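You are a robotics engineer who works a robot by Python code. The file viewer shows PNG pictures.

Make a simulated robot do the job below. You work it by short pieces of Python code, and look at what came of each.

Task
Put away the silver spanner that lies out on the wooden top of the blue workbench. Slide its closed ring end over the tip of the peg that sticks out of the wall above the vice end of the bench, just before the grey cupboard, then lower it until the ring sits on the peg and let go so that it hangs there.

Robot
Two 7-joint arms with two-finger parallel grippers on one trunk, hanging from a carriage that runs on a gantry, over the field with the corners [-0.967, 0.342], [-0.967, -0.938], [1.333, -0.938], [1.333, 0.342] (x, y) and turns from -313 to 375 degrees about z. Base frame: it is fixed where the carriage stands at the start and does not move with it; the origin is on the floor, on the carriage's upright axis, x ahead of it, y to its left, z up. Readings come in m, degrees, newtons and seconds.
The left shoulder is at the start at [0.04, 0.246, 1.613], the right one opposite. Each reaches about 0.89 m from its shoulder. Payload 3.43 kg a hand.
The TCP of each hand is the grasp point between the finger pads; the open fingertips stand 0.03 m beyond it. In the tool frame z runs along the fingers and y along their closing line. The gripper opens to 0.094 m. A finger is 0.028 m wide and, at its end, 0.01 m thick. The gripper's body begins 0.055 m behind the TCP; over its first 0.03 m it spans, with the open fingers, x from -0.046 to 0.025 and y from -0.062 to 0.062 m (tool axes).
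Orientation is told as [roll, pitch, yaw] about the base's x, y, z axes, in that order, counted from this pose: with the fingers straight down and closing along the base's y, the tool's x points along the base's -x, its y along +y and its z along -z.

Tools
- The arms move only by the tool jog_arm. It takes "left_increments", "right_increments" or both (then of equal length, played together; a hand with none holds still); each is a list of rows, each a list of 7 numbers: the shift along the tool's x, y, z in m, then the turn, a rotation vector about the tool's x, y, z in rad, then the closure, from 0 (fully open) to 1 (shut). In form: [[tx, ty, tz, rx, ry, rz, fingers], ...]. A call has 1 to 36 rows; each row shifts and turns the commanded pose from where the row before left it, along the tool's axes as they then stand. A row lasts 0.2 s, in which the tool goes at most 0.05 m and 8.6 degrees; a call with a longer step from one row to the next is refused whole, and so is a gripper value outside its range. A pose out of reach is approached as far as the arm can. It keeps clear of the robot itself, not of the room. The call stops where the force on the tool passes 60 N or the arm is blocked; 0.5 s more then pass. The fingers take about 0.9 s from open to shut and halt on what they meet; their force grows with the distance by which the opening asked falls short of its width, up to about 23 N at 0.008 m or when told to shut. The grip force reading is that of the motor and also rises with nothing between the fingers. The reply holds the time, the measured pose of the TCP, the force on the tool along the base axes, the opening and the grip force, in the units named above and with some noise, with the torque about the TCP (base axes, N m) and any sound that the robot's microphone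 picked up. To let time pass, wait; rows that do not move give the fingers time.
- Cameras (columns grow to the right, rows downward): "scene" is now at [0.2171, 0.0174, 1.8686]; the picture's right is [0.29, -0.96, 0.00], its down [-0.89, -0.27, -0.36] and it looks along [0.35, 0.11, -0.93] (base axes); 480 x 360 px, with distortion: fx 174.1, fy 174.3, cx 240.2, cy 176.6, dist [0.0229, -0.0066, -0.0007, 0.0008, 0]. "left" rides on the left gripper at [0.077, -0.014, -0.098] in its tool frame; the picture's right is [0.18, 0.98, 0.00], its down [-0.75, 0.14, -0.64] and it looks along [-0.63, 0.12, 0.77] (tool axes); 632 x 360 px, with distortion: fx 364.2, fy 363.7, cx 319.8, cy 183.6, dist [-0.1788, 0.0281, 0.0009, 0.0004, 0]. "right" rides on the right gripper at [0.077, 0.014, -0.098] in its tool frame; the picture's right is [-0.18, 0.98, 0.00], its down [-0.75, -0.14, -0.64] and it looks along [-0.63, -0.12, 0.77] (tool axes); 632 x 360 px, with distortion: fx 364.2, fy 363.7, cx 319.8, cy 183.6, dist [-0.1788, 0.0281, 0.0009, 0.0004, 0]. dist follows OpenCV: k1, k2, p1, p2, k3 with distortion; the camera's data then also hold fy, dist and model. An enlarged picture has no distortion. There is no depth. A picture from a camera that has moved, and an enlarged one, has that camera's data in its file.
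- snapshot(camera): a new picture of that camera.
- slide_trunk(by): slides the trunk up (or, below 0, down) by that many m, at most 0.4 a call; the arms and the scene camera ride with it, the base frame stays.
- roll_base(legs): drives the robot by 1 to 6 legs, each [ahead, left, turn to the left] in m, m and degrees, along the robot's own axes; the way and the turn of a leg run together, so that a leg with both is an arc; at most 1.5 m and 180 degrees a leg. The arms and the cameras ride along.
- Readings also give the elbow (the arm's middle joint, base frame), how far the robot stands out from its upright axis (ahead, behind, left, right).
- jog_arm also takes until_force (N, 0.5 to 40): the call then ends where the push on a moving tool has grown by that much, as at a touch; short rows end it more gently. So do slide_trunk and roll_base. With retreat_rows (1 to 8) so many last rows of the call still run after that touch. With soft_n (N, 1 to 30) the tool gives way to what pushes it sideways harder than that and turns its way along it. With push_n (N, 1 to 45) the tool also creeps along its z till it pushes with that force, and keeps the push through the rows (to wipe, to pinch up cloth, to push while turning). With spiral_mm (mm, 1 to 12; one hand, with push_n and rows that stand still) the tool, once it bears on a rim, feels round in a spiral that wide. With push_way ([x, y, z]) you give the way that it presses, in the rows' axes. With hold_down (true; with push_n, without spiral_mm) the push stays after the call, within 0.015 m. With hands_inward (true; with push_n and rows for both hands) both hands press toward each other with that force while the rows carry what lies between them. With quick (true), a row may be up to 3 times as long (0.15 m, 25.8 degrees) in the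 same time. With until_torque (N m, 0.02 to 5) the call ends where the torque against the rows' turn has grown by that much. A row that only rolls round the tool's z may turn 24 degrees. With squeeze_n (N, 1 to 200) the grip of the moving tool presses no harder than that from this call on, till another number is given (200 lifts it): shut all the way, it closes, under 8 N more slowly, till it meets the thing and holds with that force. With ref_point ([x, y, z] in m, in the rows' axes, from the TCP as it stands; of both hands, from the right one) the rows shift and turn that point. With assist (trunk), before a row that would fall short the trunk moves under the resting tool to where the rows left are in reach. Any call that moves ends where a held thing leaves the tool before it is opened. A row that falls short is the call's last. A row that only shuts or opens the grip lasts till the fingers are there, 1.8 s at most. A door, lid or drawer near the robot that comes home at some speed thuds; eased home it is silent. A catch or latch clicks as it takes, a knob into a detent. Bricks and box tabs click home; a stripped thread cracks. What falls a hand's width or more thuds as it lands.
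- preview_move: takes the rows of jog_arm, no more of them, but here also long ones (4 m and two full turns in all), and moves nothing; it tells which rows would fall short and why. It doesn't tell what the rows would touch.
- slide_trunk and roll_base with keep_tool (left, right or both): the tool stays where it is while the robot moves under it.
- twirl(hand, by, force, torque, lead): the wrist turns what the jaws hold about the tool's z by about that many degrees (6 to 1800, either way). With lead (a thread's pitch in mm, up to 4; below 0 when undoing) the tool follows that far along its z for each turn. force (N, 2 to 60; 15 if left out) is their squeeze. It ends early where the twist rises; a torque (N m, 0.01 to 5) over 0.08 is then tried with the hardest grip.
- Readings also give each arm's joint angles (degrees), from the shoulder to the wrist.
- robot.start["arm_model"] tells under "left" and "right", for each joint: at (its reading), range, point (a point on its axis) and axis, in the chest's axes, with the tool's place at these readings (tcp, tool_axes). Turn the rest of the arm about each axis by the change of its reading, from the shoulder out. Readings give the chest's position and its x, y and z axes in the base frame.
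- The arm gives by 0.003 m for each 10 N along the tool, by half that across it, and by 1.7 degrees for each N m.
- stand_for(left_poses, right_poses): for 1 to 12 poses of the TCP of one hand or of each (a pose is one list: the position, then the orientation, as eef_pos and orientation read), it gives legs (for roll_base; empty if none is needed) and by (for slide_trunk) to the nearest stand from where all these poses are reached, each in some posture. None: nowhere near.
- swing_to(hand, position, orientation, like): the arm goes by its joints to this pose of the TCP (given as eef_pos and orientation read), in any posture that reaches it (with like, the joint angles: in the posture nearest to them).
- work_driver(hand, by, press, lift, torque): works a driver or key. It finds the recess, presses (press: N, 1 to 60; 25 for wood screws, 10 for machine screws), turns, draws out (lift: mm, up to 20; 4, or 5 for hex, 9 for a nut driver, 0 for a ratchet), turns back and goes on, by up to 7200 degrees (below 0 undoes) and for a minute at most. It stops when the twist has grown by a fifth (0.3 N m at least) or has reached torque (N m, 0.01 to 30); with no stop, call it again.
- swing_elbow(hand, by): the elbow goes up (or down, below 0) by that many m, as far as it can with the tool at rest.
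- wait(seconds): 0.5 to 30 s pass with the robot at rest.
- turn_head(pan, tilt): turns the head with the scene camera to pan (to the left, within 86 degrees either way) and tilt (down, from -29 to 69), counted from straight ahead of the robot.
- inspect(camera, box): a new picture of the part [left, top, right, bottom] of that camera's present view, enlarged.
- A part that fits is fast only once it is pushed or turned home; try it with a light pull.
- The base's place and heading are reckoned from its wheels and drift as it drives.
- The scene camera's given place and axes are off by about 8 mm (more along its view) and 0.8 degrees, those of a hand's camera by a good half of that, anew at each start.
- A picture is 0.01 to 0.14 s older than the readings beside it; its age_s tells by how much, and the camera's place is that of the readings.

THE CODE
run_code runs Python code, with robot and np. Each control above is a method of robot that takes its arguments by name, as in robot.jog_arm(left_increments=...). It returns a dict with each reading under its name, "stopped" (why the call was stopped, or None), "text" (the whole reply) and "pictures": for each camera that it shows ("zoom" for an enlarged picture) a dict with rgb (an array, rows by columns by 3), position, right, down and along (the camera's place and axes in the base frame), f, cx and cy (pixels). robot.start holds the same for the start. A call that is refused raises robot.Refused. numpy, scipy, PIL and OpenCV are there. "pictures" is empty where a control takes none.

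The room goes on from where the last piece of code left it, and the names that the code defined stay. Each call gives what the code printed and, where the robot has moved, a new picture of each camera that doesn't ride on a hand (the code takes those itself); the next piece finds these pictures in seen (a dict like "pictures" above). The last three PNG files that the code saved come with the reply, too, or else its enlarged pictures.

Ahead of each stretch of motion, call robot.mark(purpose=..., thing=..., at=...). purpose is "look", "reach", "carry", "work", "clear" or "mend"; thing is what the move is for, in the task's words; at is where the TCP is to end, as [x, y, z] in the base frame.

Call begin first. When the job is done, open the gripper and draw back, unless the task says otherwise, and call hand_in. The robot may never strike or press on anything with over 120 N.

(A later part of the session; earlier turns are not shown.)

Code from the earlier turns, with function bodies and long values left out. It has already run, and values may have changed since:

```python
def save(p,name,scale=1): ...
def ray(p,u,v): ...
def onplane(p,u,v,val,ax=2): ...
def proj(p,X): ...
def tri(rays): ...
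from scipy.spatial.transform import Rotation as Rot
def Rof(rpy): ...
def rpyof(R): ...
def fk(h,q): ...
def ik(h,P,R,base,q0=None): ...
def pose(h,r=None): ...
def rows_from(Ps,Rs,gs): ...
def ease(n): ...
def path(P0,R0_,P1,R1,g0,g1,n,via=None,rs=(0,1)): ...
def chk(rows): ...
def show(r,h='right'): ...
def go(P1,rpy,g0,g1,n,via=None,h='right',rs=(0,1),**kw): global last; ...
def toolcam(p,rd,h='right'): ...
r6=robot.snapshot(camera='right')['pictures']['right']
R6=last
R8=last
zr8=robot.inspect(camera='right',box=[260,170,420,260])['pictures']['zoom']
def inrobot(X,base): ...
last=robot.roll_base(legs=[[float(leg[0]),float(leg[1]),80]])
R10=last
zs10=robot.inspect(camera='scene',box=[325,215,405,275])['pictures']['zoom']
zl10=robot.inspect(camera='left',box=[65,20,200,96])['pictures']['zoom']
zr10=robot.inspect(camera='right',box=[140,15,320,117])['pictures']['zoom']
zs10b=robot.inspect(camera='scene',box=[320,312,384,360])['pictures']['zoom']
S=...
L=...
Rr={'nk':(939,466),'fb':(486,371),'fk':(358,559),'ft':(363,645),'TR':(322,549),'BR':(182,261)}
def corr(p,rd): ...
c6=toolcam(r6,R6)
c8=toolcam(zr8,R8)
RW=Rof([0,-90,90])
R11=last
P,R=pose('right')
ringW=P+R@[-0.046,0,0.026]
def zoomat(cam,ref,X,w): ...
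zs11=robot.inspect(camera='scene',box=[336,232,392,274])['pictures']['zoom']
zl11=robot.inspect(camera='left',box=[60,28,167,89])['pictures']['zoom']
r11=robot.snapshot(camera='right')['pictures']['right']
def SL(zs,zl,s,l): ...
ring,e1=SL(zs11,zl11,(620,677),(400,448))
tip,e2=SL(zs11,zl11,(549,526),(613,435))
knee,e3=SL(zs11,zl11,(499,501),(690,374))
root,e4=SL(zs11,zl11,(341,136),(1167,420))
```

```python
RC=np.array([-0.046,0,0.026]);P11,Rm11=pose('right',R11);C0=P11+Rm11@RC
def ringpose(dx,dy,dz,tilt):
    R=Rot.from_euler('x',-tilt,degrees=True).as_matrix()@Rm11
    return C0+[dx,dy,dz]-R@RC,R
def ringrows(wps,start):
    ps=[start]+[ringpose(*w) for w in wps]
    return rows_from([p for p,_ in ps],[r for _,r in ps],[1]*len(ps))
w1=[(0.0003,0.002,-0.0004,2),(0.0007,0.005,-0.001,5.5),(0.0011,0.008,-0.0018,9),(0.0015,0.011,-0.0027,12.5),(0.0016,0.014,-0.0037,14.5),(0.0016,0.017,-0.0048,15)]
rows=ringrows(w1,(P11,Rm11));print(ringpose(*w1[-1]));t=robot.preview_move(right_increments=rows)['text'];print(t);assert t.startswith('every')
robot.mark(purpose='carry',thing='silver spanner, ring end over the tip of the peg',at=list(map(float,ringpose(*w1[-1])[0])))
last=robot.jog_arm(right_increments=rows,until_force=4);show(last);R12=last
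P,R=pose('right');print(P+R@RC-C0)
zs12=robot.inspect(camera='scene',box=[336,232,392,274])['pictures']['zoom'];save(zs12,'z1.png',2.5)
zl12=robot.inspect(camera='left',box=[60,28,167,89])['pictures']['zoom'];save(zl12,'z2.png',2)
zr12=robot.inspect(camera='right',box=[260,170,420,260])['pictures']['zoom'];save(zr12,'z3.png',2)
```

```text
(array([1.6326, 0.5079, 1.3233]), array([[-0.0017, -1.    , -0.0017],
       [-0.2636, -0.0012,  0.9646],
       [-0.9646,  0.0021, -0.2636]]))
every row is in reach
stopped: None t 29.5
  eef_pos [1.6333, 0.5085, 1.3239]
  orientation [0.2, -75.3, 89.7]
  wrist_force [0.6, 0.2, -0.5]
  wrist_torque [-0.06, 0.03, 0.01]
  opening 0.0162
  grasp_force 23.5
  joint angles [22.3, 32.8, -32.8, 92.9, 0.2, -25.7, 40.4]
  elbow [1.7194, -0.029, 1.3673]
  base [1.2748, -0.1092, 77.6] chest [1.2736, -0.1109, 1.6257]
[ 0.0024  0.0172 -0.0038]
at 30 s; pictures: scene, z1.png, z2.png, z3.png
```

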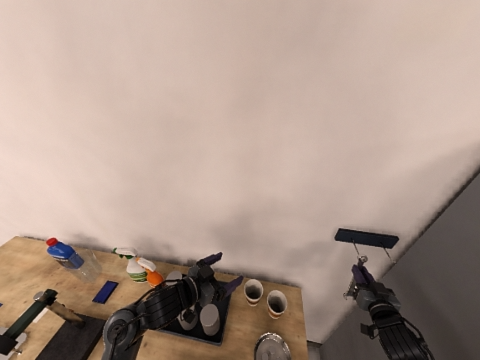

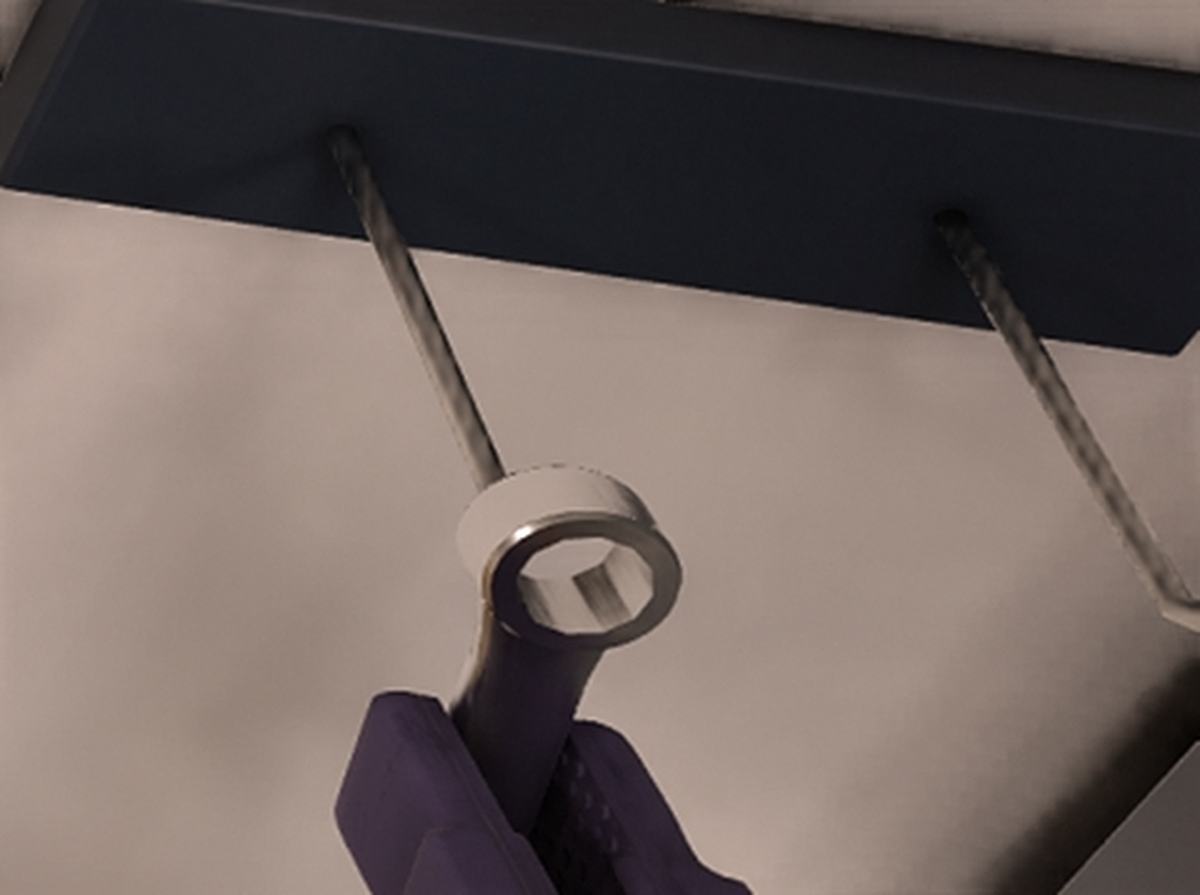

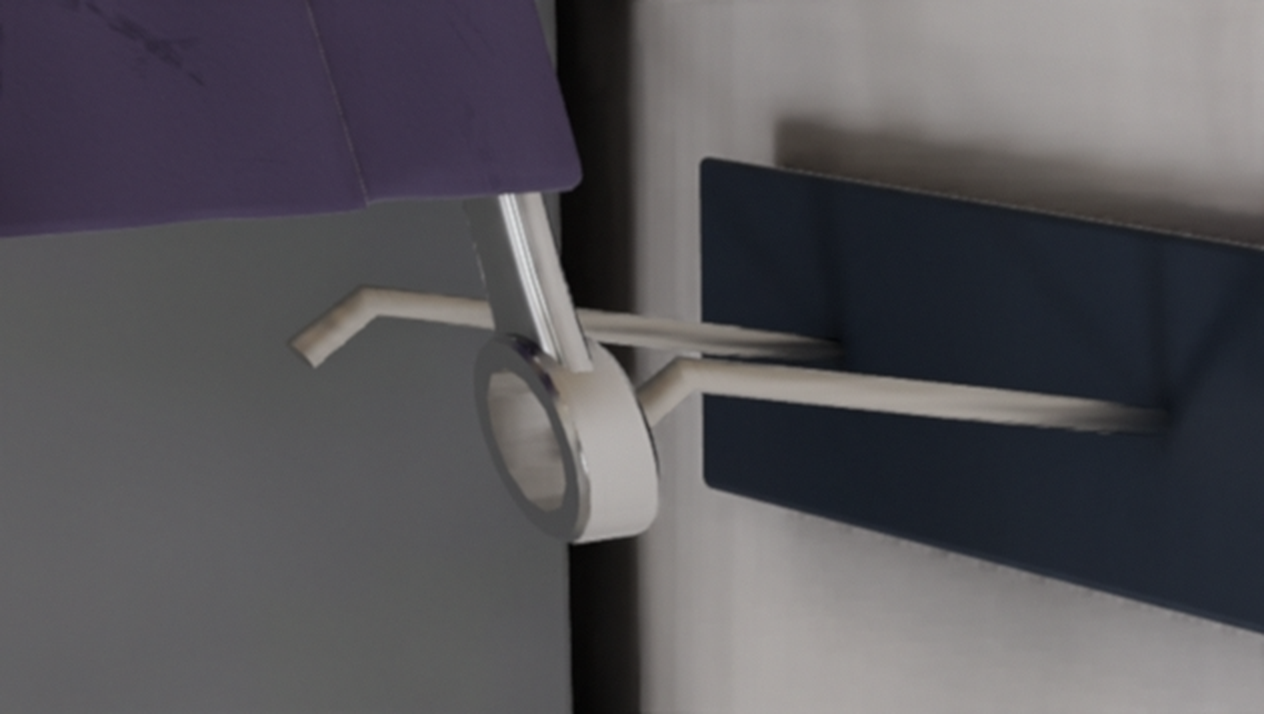

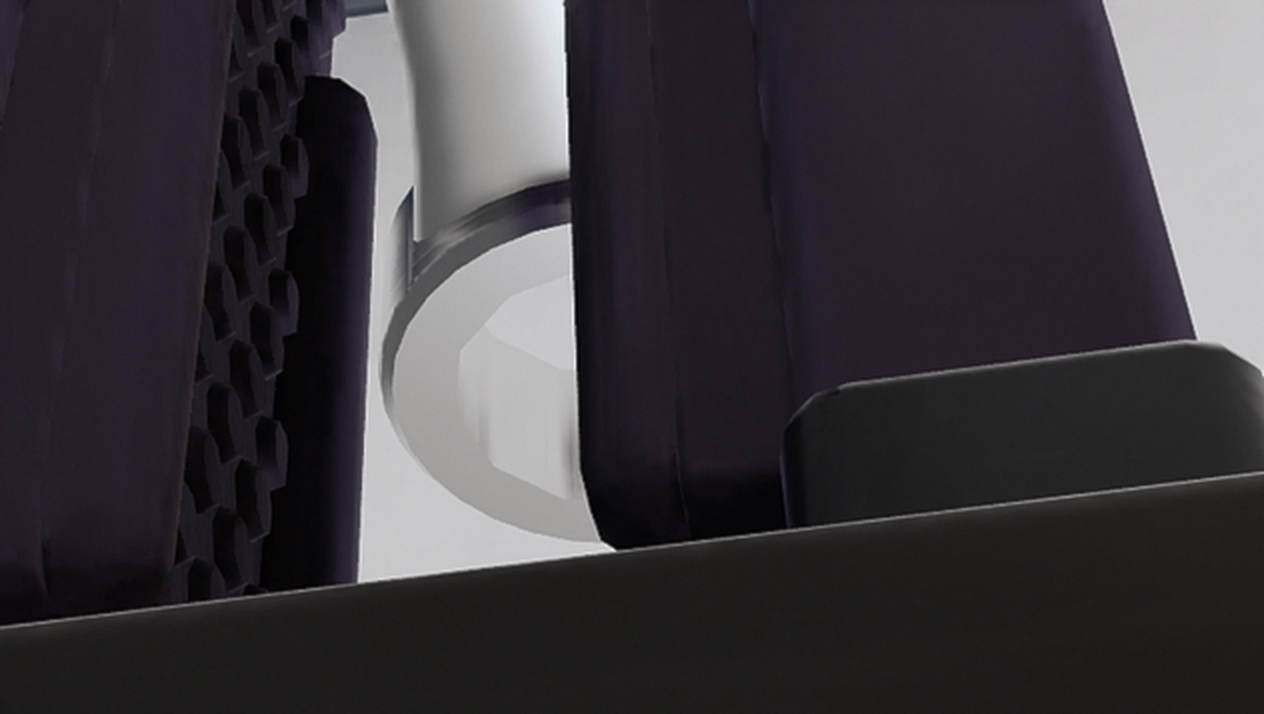

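```python
ring2,e=SL(zs12,zl12,(585,585),(527,440))
cen=ring2+0.0055*np.array([0,np.cos(np.radians(15)),-np.sin(np.radians(15))])
print('tip-centre',tip-cen,'expected',np.array([0.002,0.0228,-0.0055])-w1[-1][:3])
err=(tip-cen)-(np.array([0.002,0.0228,-0.0055])-w1[-1][:3]);print(err);assert np.abs(err).max()<0.0025
base_w=[(0.002,0.020,-0.006,15),(0.002,0.024,-0.008,15),(0.002,0.028,-0.0104,15),(0.002,0.032,-0.0129,15),(0.002,0.036,-0.0149,14),(0.002,0.040,-0.0159,12.5)]
for i,dy in enumerate(np.linspace(0.0445,0.074,8)): base_w.append((0.002,dy,-0.0156-(dy-0.0335)*0.058,max(0,10.5-1.75*i)))
w2=[(a_+err[0],b_+err[1],c_+err[2],t_) for a_,b_,c_,t_ in base_w]
rows=ringrows(w2,ringpose(*w1[-1]));t=robot.preview_move(right_increments=rows)['text'];print(t);assert t.startswith('every')
robot.mark(purpose='carry',thing='silver spanner, ring end along the peg',at=list(map(float,ringpose(*w2[-1])[0])))
last=robot.jog_arm(right_increments=rows,until_force=4);print(last['text']);R13=last
P,R=pose('right');print(P+R@RC-C0)
zs13=robot.inspect(camera='scene',box=[336,232,392,274])['pictures']['zoom'];save(zs13,'z1.png',2.5)
zl13=robot.inspect(camera='left',box=[60,28,167,89])['pictures']['zoom'];save(zl13,'z2.png',2)
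zr13=robot.inspect(camera='right',box=[260,170,420,260])['pictures']['zoom'];save(zr13,'z3.png',2)
```

```text
tip-centre [-0.0003  0.006  -0.0009] expected [ 0.0004  0.0058 -0.0007]
[-0.0007  0.0002 -0.0002]
every row is in reach
t: 33.0
left_eef_pos: [1.1857, 0.4205, 1.3661]
left_orientation: [-0.3, -67.8, 52.6]
left_wrist_force: [-0.7, -0.2, 0.3]
left_wrist_torque: [0.01, 0.01, -0.02]
left_opening: 0.094
left_grasp_force: 0.1
left_joint angles: [-3.8, 0.5, 17.5, 127.5, -60.4, -42.8, 32.8]
left_elbow: [1.0319, -0.0088, 1.2845]
right_eef_pos: [1.633, 0.5764, 1.3027]
right_orientation: [-66.3, -89.7, 156.5]
right_wrist_force: [0.0, 0.0, -1.2]
right_wrist_torque: [-0.04, -0.01, -0.01]
right_opening: 0.0162
right_grasp_force: 23.0
right_joint angles: [29.7, 21.0, -35.9, 68.0, 11.0, -0.3, 33.3]
right_elbow: [1.6656, 0.0334, 1.3584]
right joints allow a turn about the tool's z of: [190.0, -280.0]
trunk travel left (down, up): [-0.779, 0.002]
robot x, y, heading: [1.2748, -0.1092, 77.6]
stands out: [0.781, 0.094, 0.391, 0.431]
chest position: [1.2736, -0.111, 1.6257]
chest axes: [[0.2149, 0.9766, -0.0002], [-0.9766, 0.2149, 0.0], [0.0001, 0.0001, 1.0]]
head pan, tilt: [21.9, 35.0]
[ 0.0017  0.0744 -0.0169]
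at 33 s; pictures: scene, z1.png, z2.png, z3.png
```

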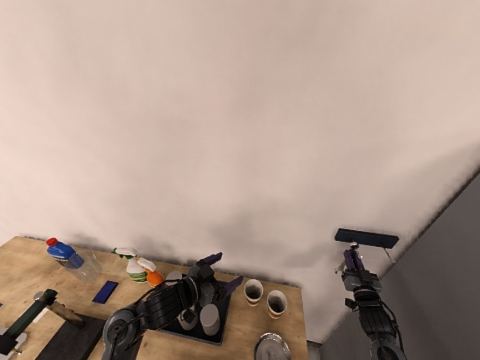

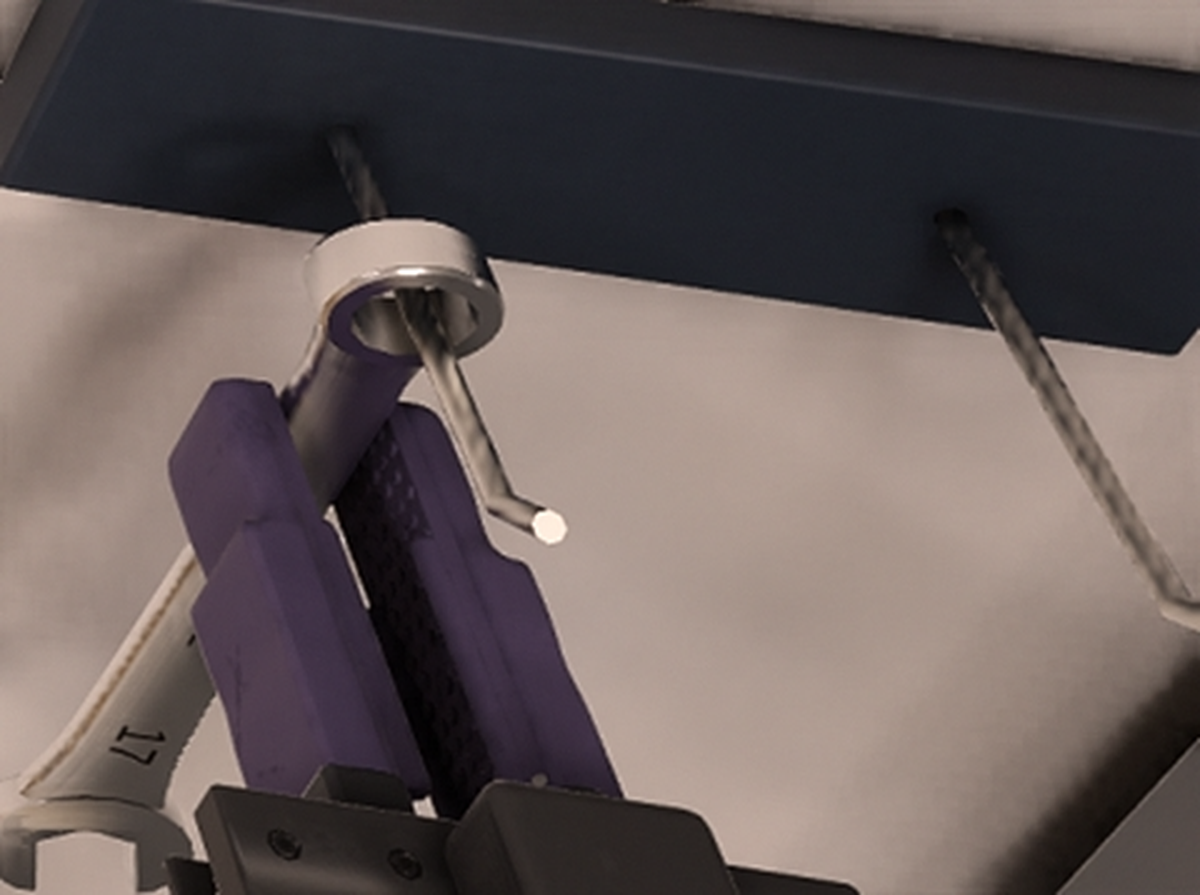

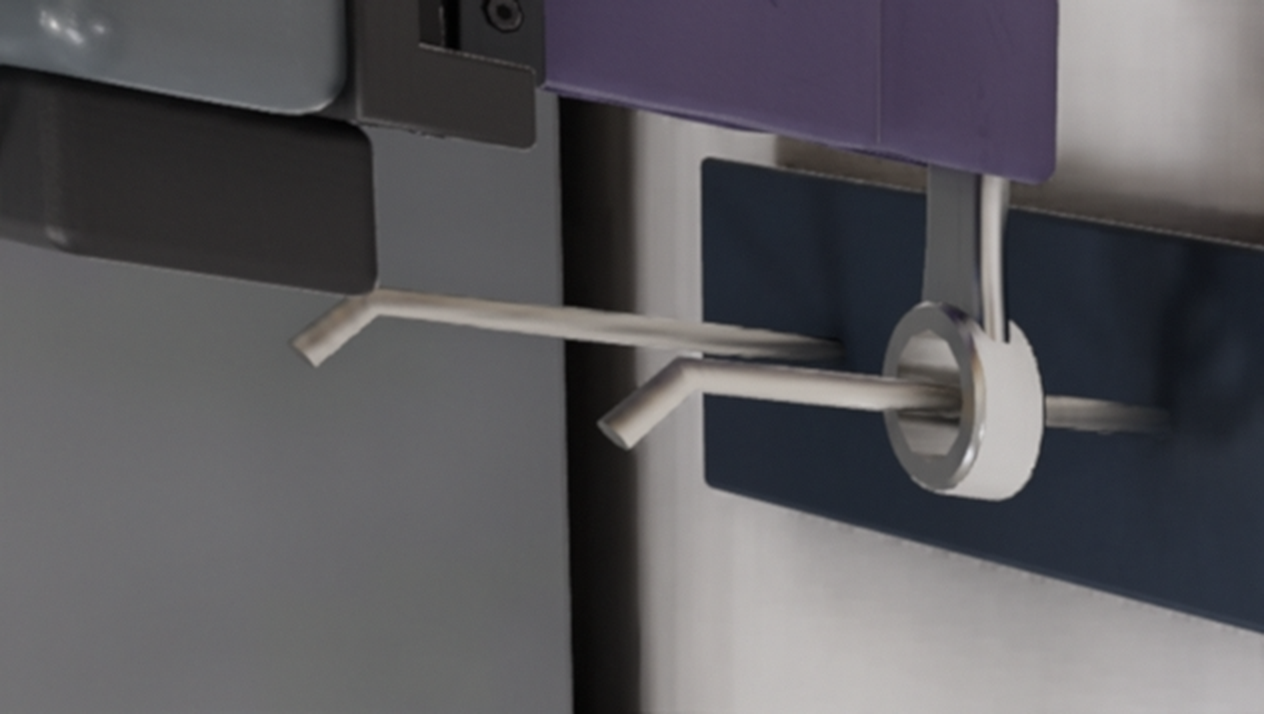

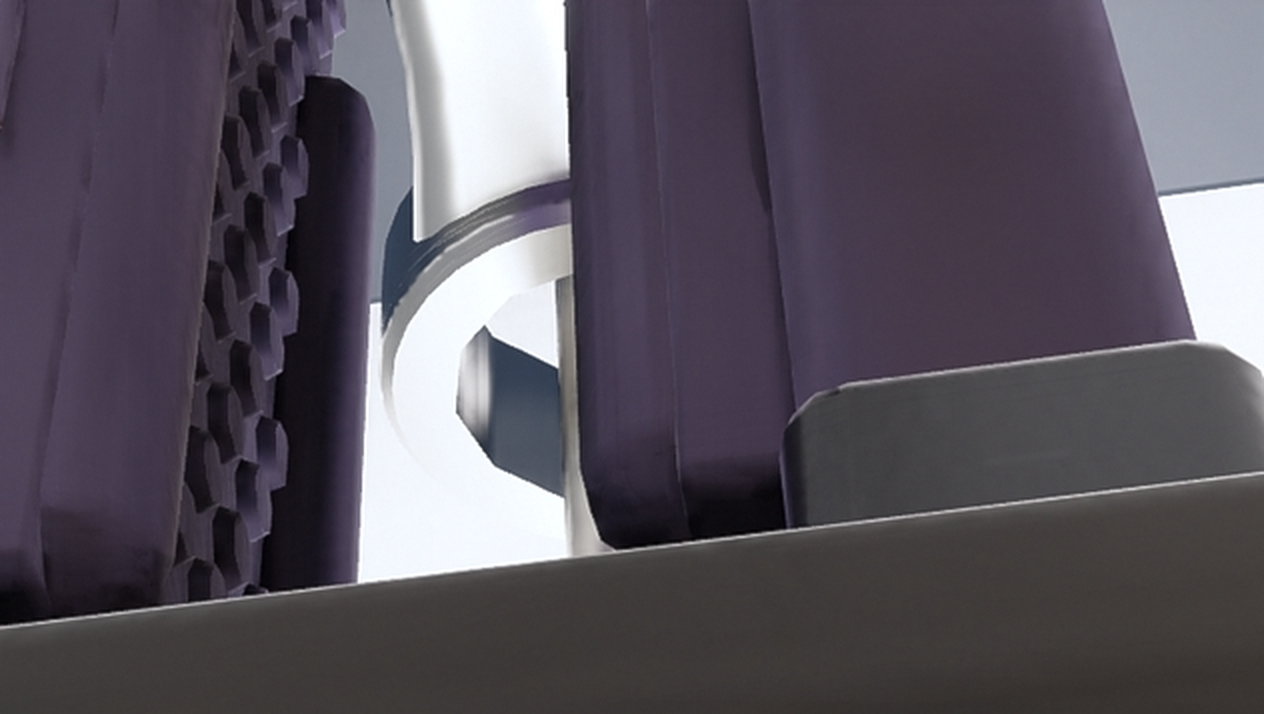

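```python
robot.mark(purpose='carry',thing='silver spanner, lowered until the ring sits on the peg',at=[1.633,0.5764,1.296])
rows=[[d,0,0,0,0,0,1] for d in (0.002,0.002,0.001,0.0008,0.0006,0.0005,0.0005,0.0005)]
last=robot.jog_arm(right_increments=rows,until_force=2);print(last['text']);R14=last
zs14=robot.inspect(camera='scene',box=[336,232,392,274])['pictures']['zoom'];save(zs14,'z1.png',2.5)
zl14=robot.inspect(camera='left',box=[60,28,167,89])['pictures']['zoom'];save(zl14,'z2.png',2)
```

```text
t: 35.3
left_eef_pos: [1.1857, 0.4206, 1.3661]
left_orientation: [-0.3, -67.8, 52.6]
left_wrist_force: [0.5, -0.1, 0.5]
left_wrist_torque: [0.02, -0.02, -0.02]
left_opening: 0.094
left_grasp_force: 0.0
left_joint angles: [-3.8, 0.5, 17.5, 127.5, -60.4, -42.7, 32.8]
left_elbow: [1.0319, -0.0088, 1.2845]
right_eef_pos: [1.6323, 0.5778, 1.2953]
right_orientation: [-87.6, -90.0, 177.7]
right_wrist_force: [-0.2, 0.0, -0.7]
right_wrist_torque: [-0.02, 0.01, -0.02]
right_opening: 0.0162
right_grasp_force: 23.5
right_joint angles: [29.7, 20.5, -36.0, 66.4, 11.2, 0.9, 33.2]
right_elbow: [1.6609, 0.0344, 1.3606]
right joints allow a turn about the tool's z of: [200.0, -280.0]
trunk travel left (down, up): [-0.779, 0.002]
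robot x, y, heading: [1.2748, -0.1092, 77.6]
stands out: [0.782, 0.094, 0.391, 0.428]
chest position: [1.2737, -0.1109, 1.6257]
chest axes: [[0.2149, 0.9766, 0.0], [-0.9766, 0.2149, -0.0001], [0.0, 0.0, 1.0]]
head pan, tilt: [21.9, 35.0]
stopped in row 8 (right hand): the force on the tool changed by as much as was asked; the commanded pose now lies on the row's line, as far along as the tool got
at 35 s; pictures: scene, z1.png, z2.png
```

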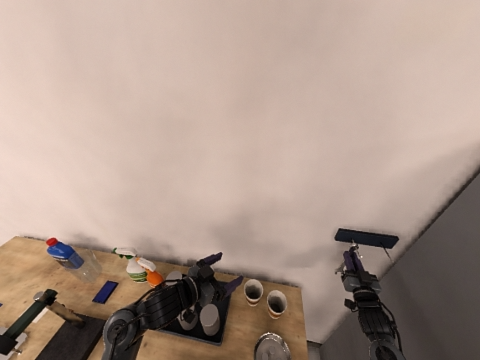

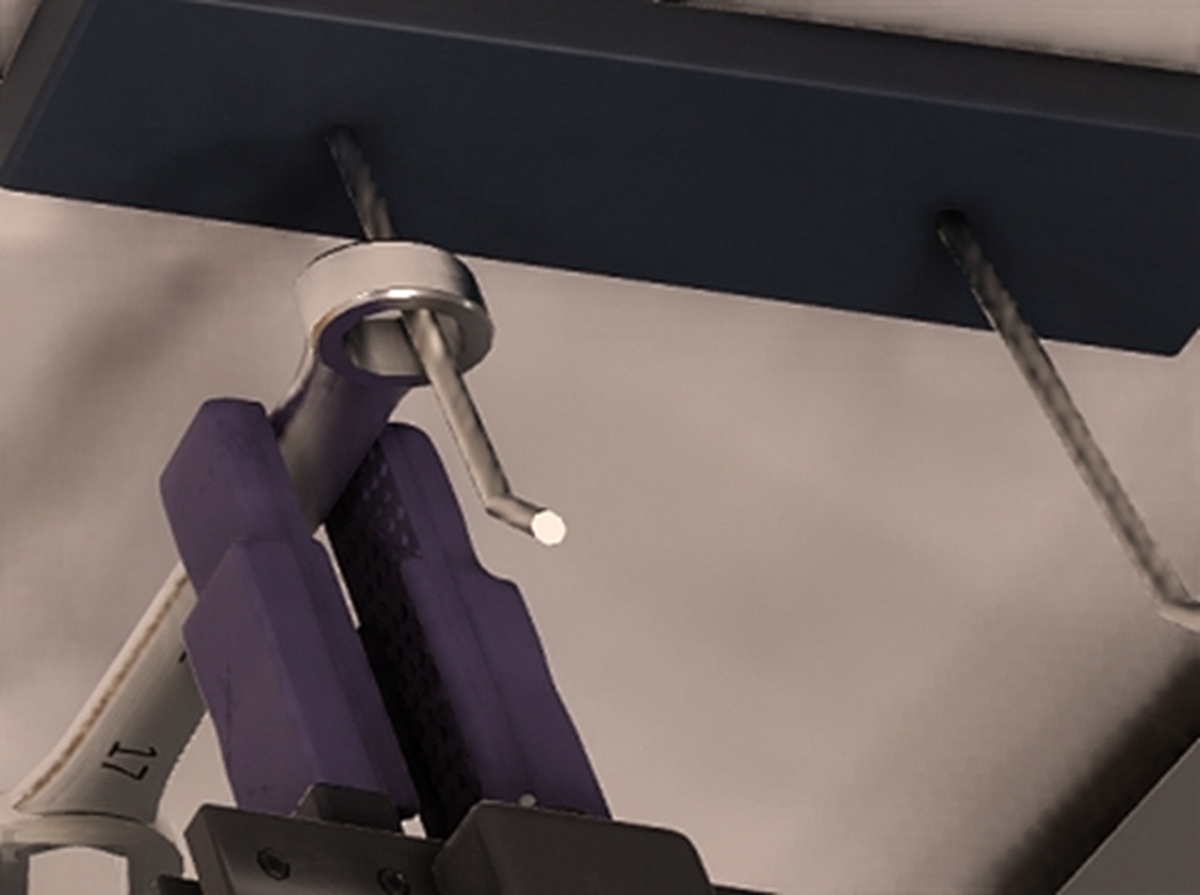

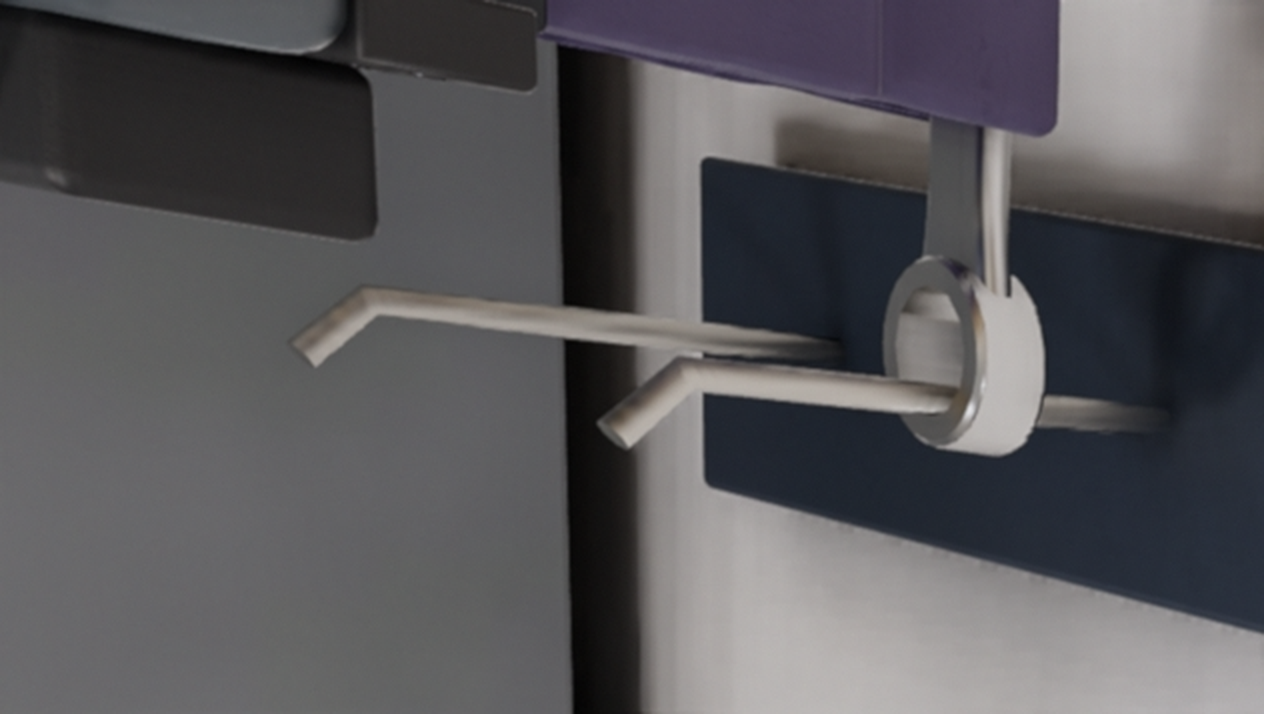

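```python
P,R=pose('right');tgt=P+[0,-0.18,-0.005]
rows=[[0,0,0,0,0,0,0.6]]+path(P,R,tgt,R,0.5,0,8)
t=robot.preview_move(right_increments=rows)['text'];print(t);assert t.startswith('every')
robot.mark(purpose='clear',thing='silver spanner',at=list(map(float,tgt)))
last=robot.jog_arm(right_increments=rows);print(last['text'])
zs15=robot.inspect(camera='scene',box=[310,218,406,290])['pictures']['zoom'];save(zs15,'z1.png',2.5)
zl15=robot.inspect(camera='left',box=[50,0,210,90])['pictures']['zoom'];save(zl15,'z2.png',2)
zb=robot.inspect(camera='scene',box=[0,200,320,360])['pictures']['zoom'];save(zb,'z3.png',2.5)
```

```text
every row is in reach
t: 38.0
left_eef_pos: [1.1857, 0.4207, 1.3661]
left_orientation: [-0.3, -67.8, 52.6]
left_wrist_force: [-0.1, -0.3, -0.8]
left_wrist_torque: [0.01, -0.01, 0.0]
left_opening: 0.094
left_grasp_force: 0.1
left_joint angles: [-3.8, 0.5, 17.5, 127.5, -60.4, -42.7, 32.8]
left_elbow: [1.0319, -0.0088, 1.2845]
right_eef_pos: [1.6341, 0.3961, 1.2905]
right_orientation: [130.7, -90.0, -40.7]
right_wrist_force: [1.0, 0.5, 0.7]
right_wrist_torque: [0.01, 0.0, -0.01]
right_opening: 0.0916
right_grasp_force: 0.0
right_joint angles: [0.8, 38.0, -32.1, 102.6, 21.6, -4.7, 32.8]
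right_elbow: [1.7204, -0.1361, 1.3506]
right joints allow a turn about the tool's z of: [170.0, -220.0]
trunk travel left (down, up): [-0.779, 0.002]
robot x, y, heading: [1.2748, -0.1092, 77.6]
stands out: [0.614, 0.094, 0.391, 0.526]
chest position: [1.2737, -0.1109, 1.6259]
chest axes: [[0.2149, 0.9766, 0.0], [-0.9766, 0.2149, 0.0], [0.0, 0.0, 1.0]]
head pan, tilt: [21.9, 35.0]
at 38 s; pictures: scene, z1.png, z2.png, z3.png
```

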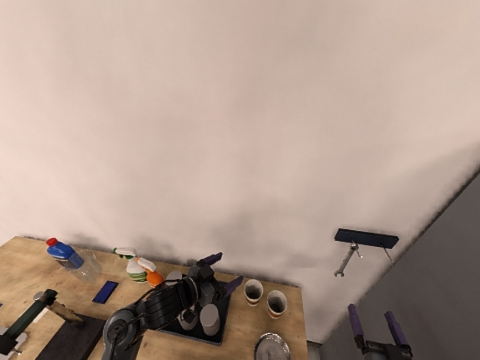

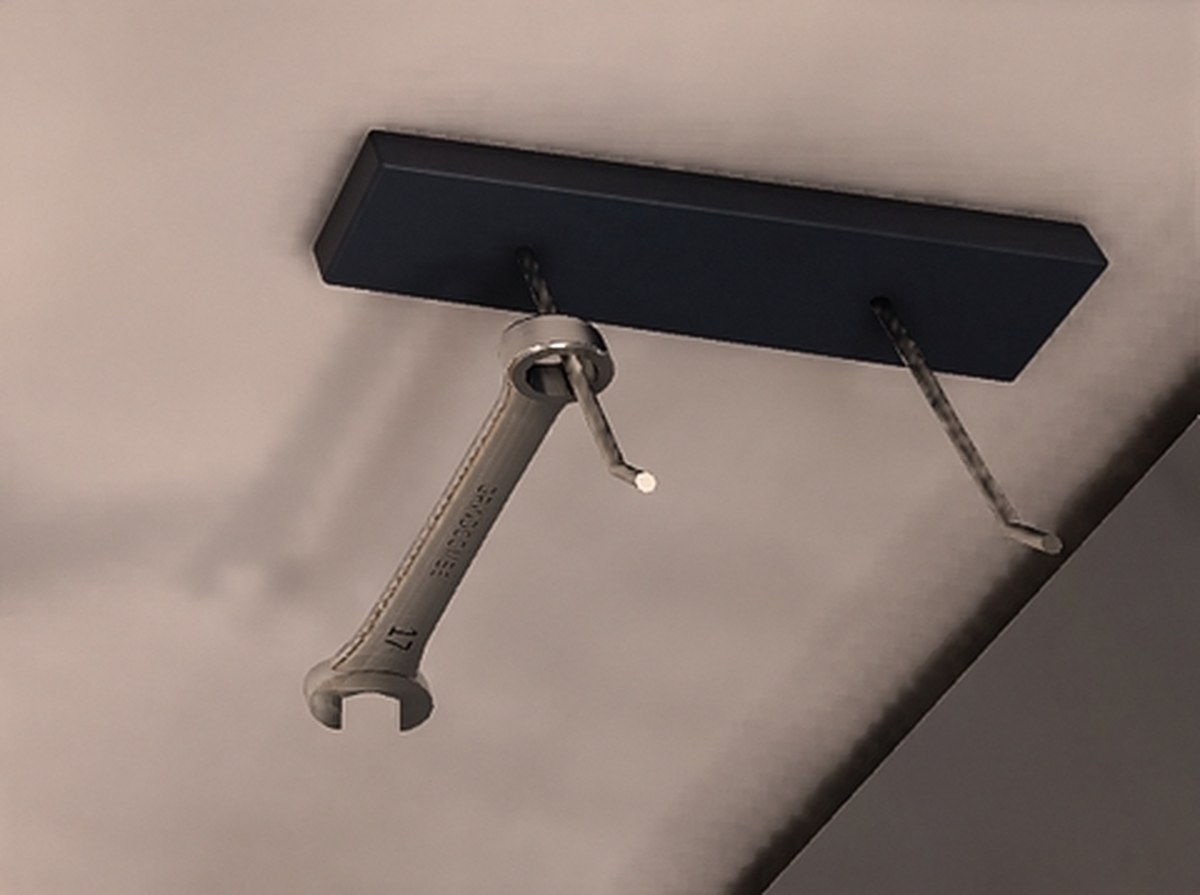

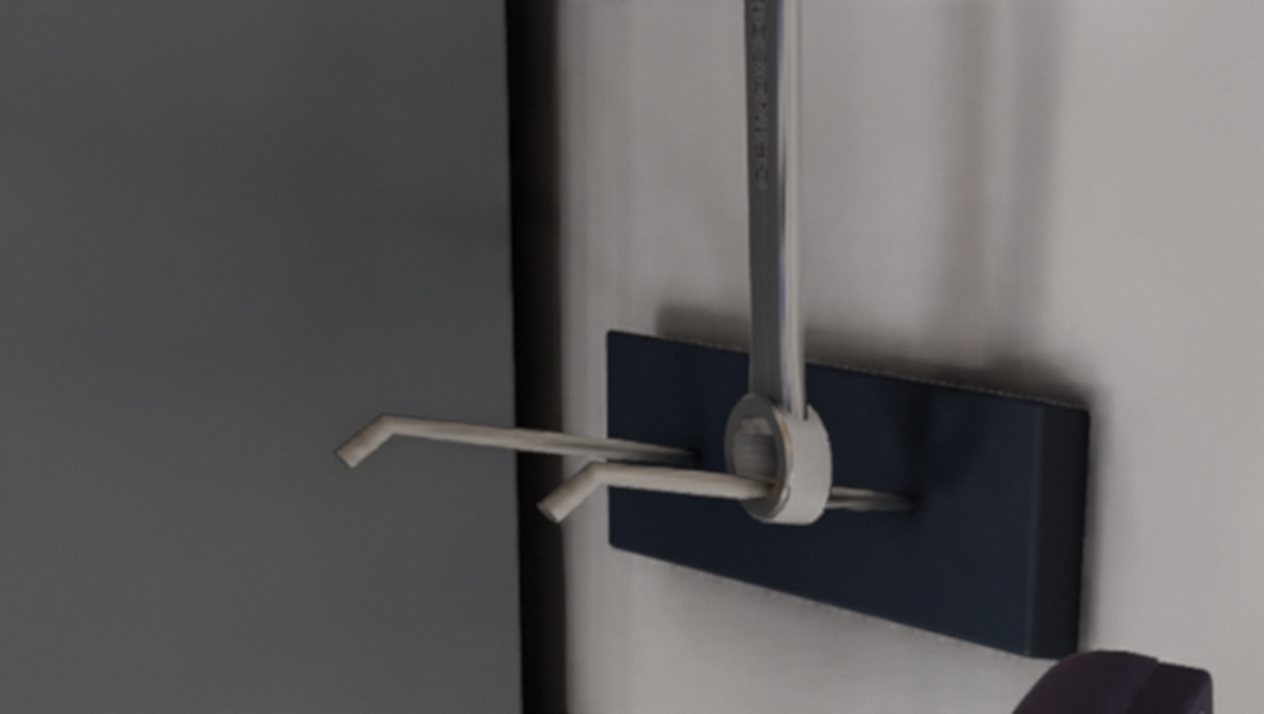

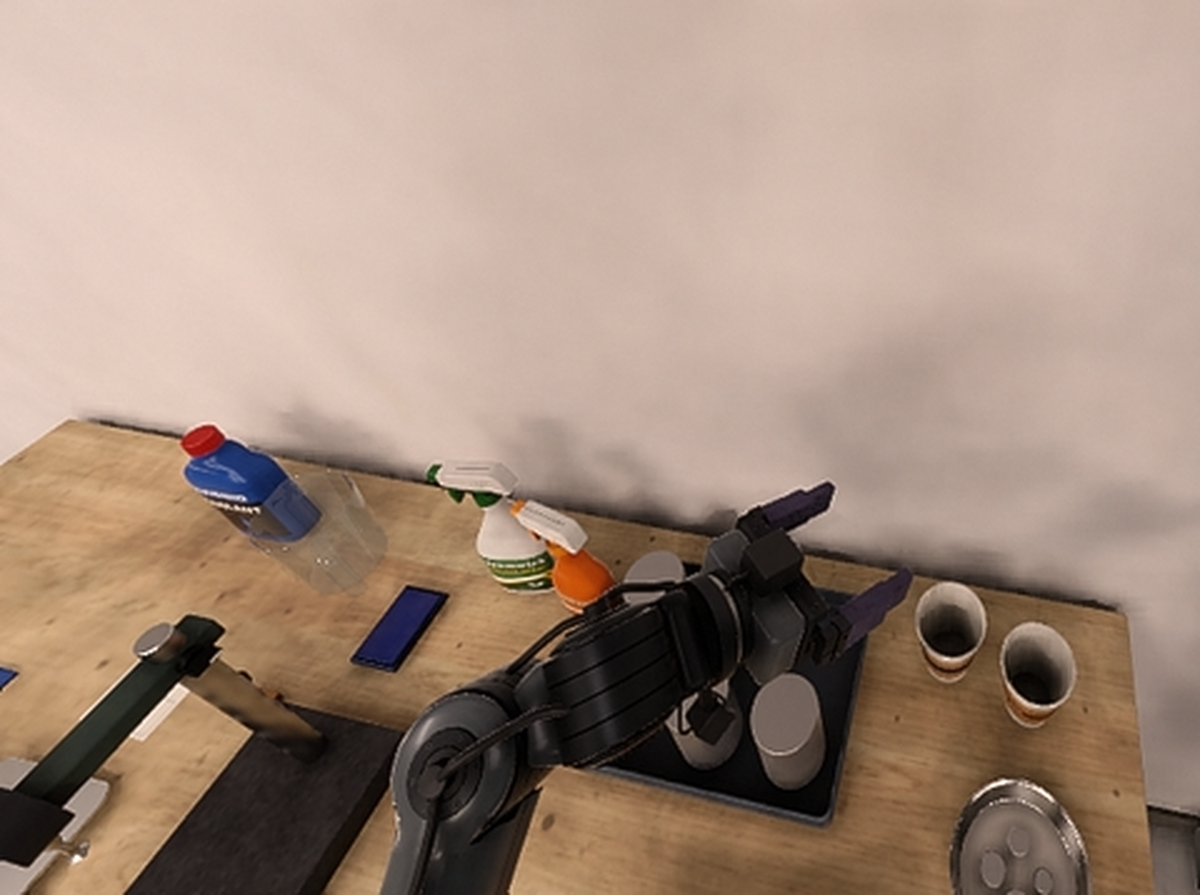

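```python
last=robot.wait(seconds=2);show(last)
zs16=robot.inspect(camera='scene',box=[310,218,406,290])['pictures']['zoom'];save(zs16,'z1.png',2.5)
```

```text
stopped: None t 40.0
  eef_pos [1.6337, 0.396, 1.2904]
  orientation [142.1, -89.9, -52.1]
  wrist_force [-0.8, 1.1, -0.5]
  wrist_torque [0.01, 0.0, 0.01]
  opening 0.0916
  grasp_force 0.0
  joint angles [0.8, 37.9, -32.1, 102.6, 21.6, -4.7, 32.8]
  elbow [1.721, -0.1318, 1.3502]
  base [1.2748, -0.1092, 77.6] chest [1.2737, -0.1109, 1.6259]
at 40 s; pictures: scene, z1.png
```

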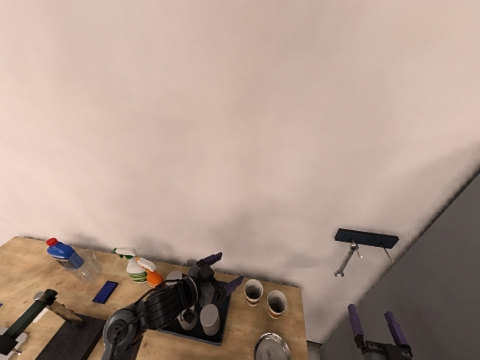

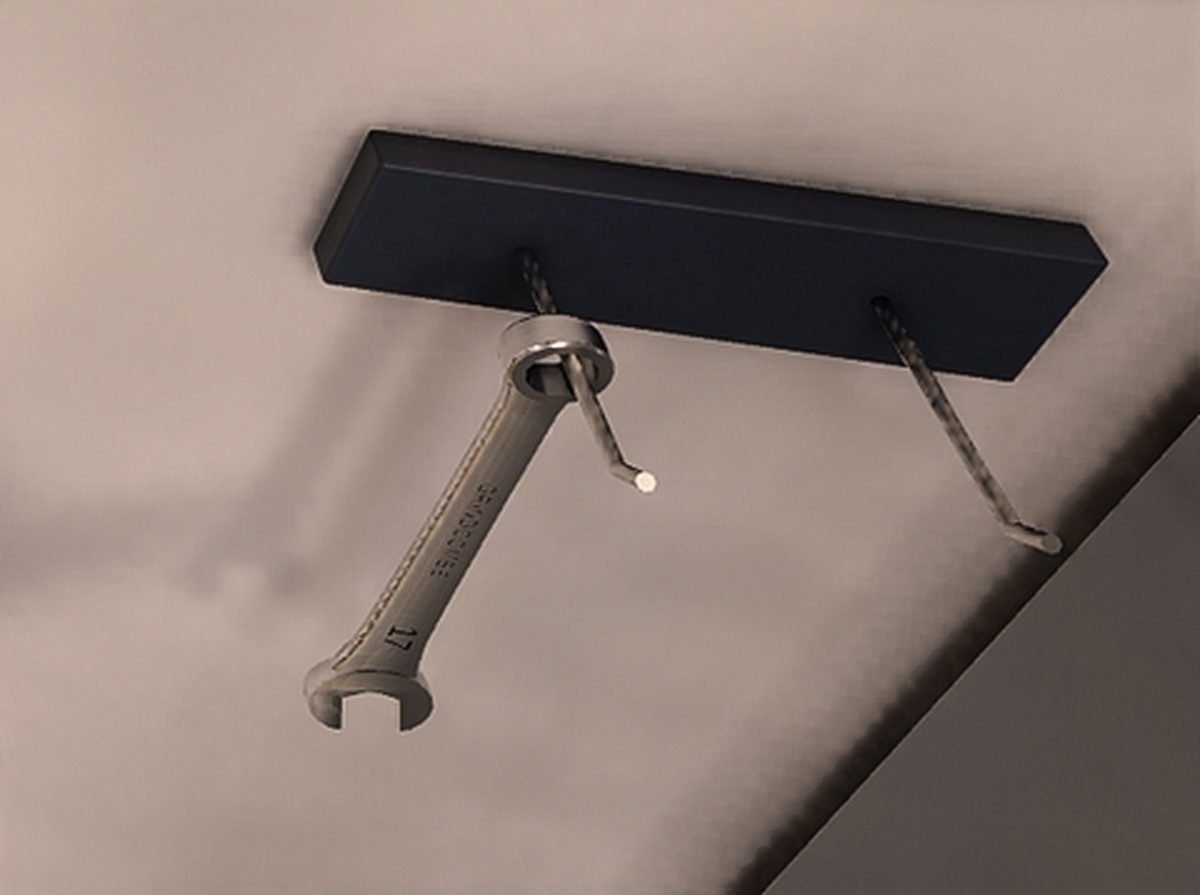

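Request:
hand_in()

```text
Handed in.
```

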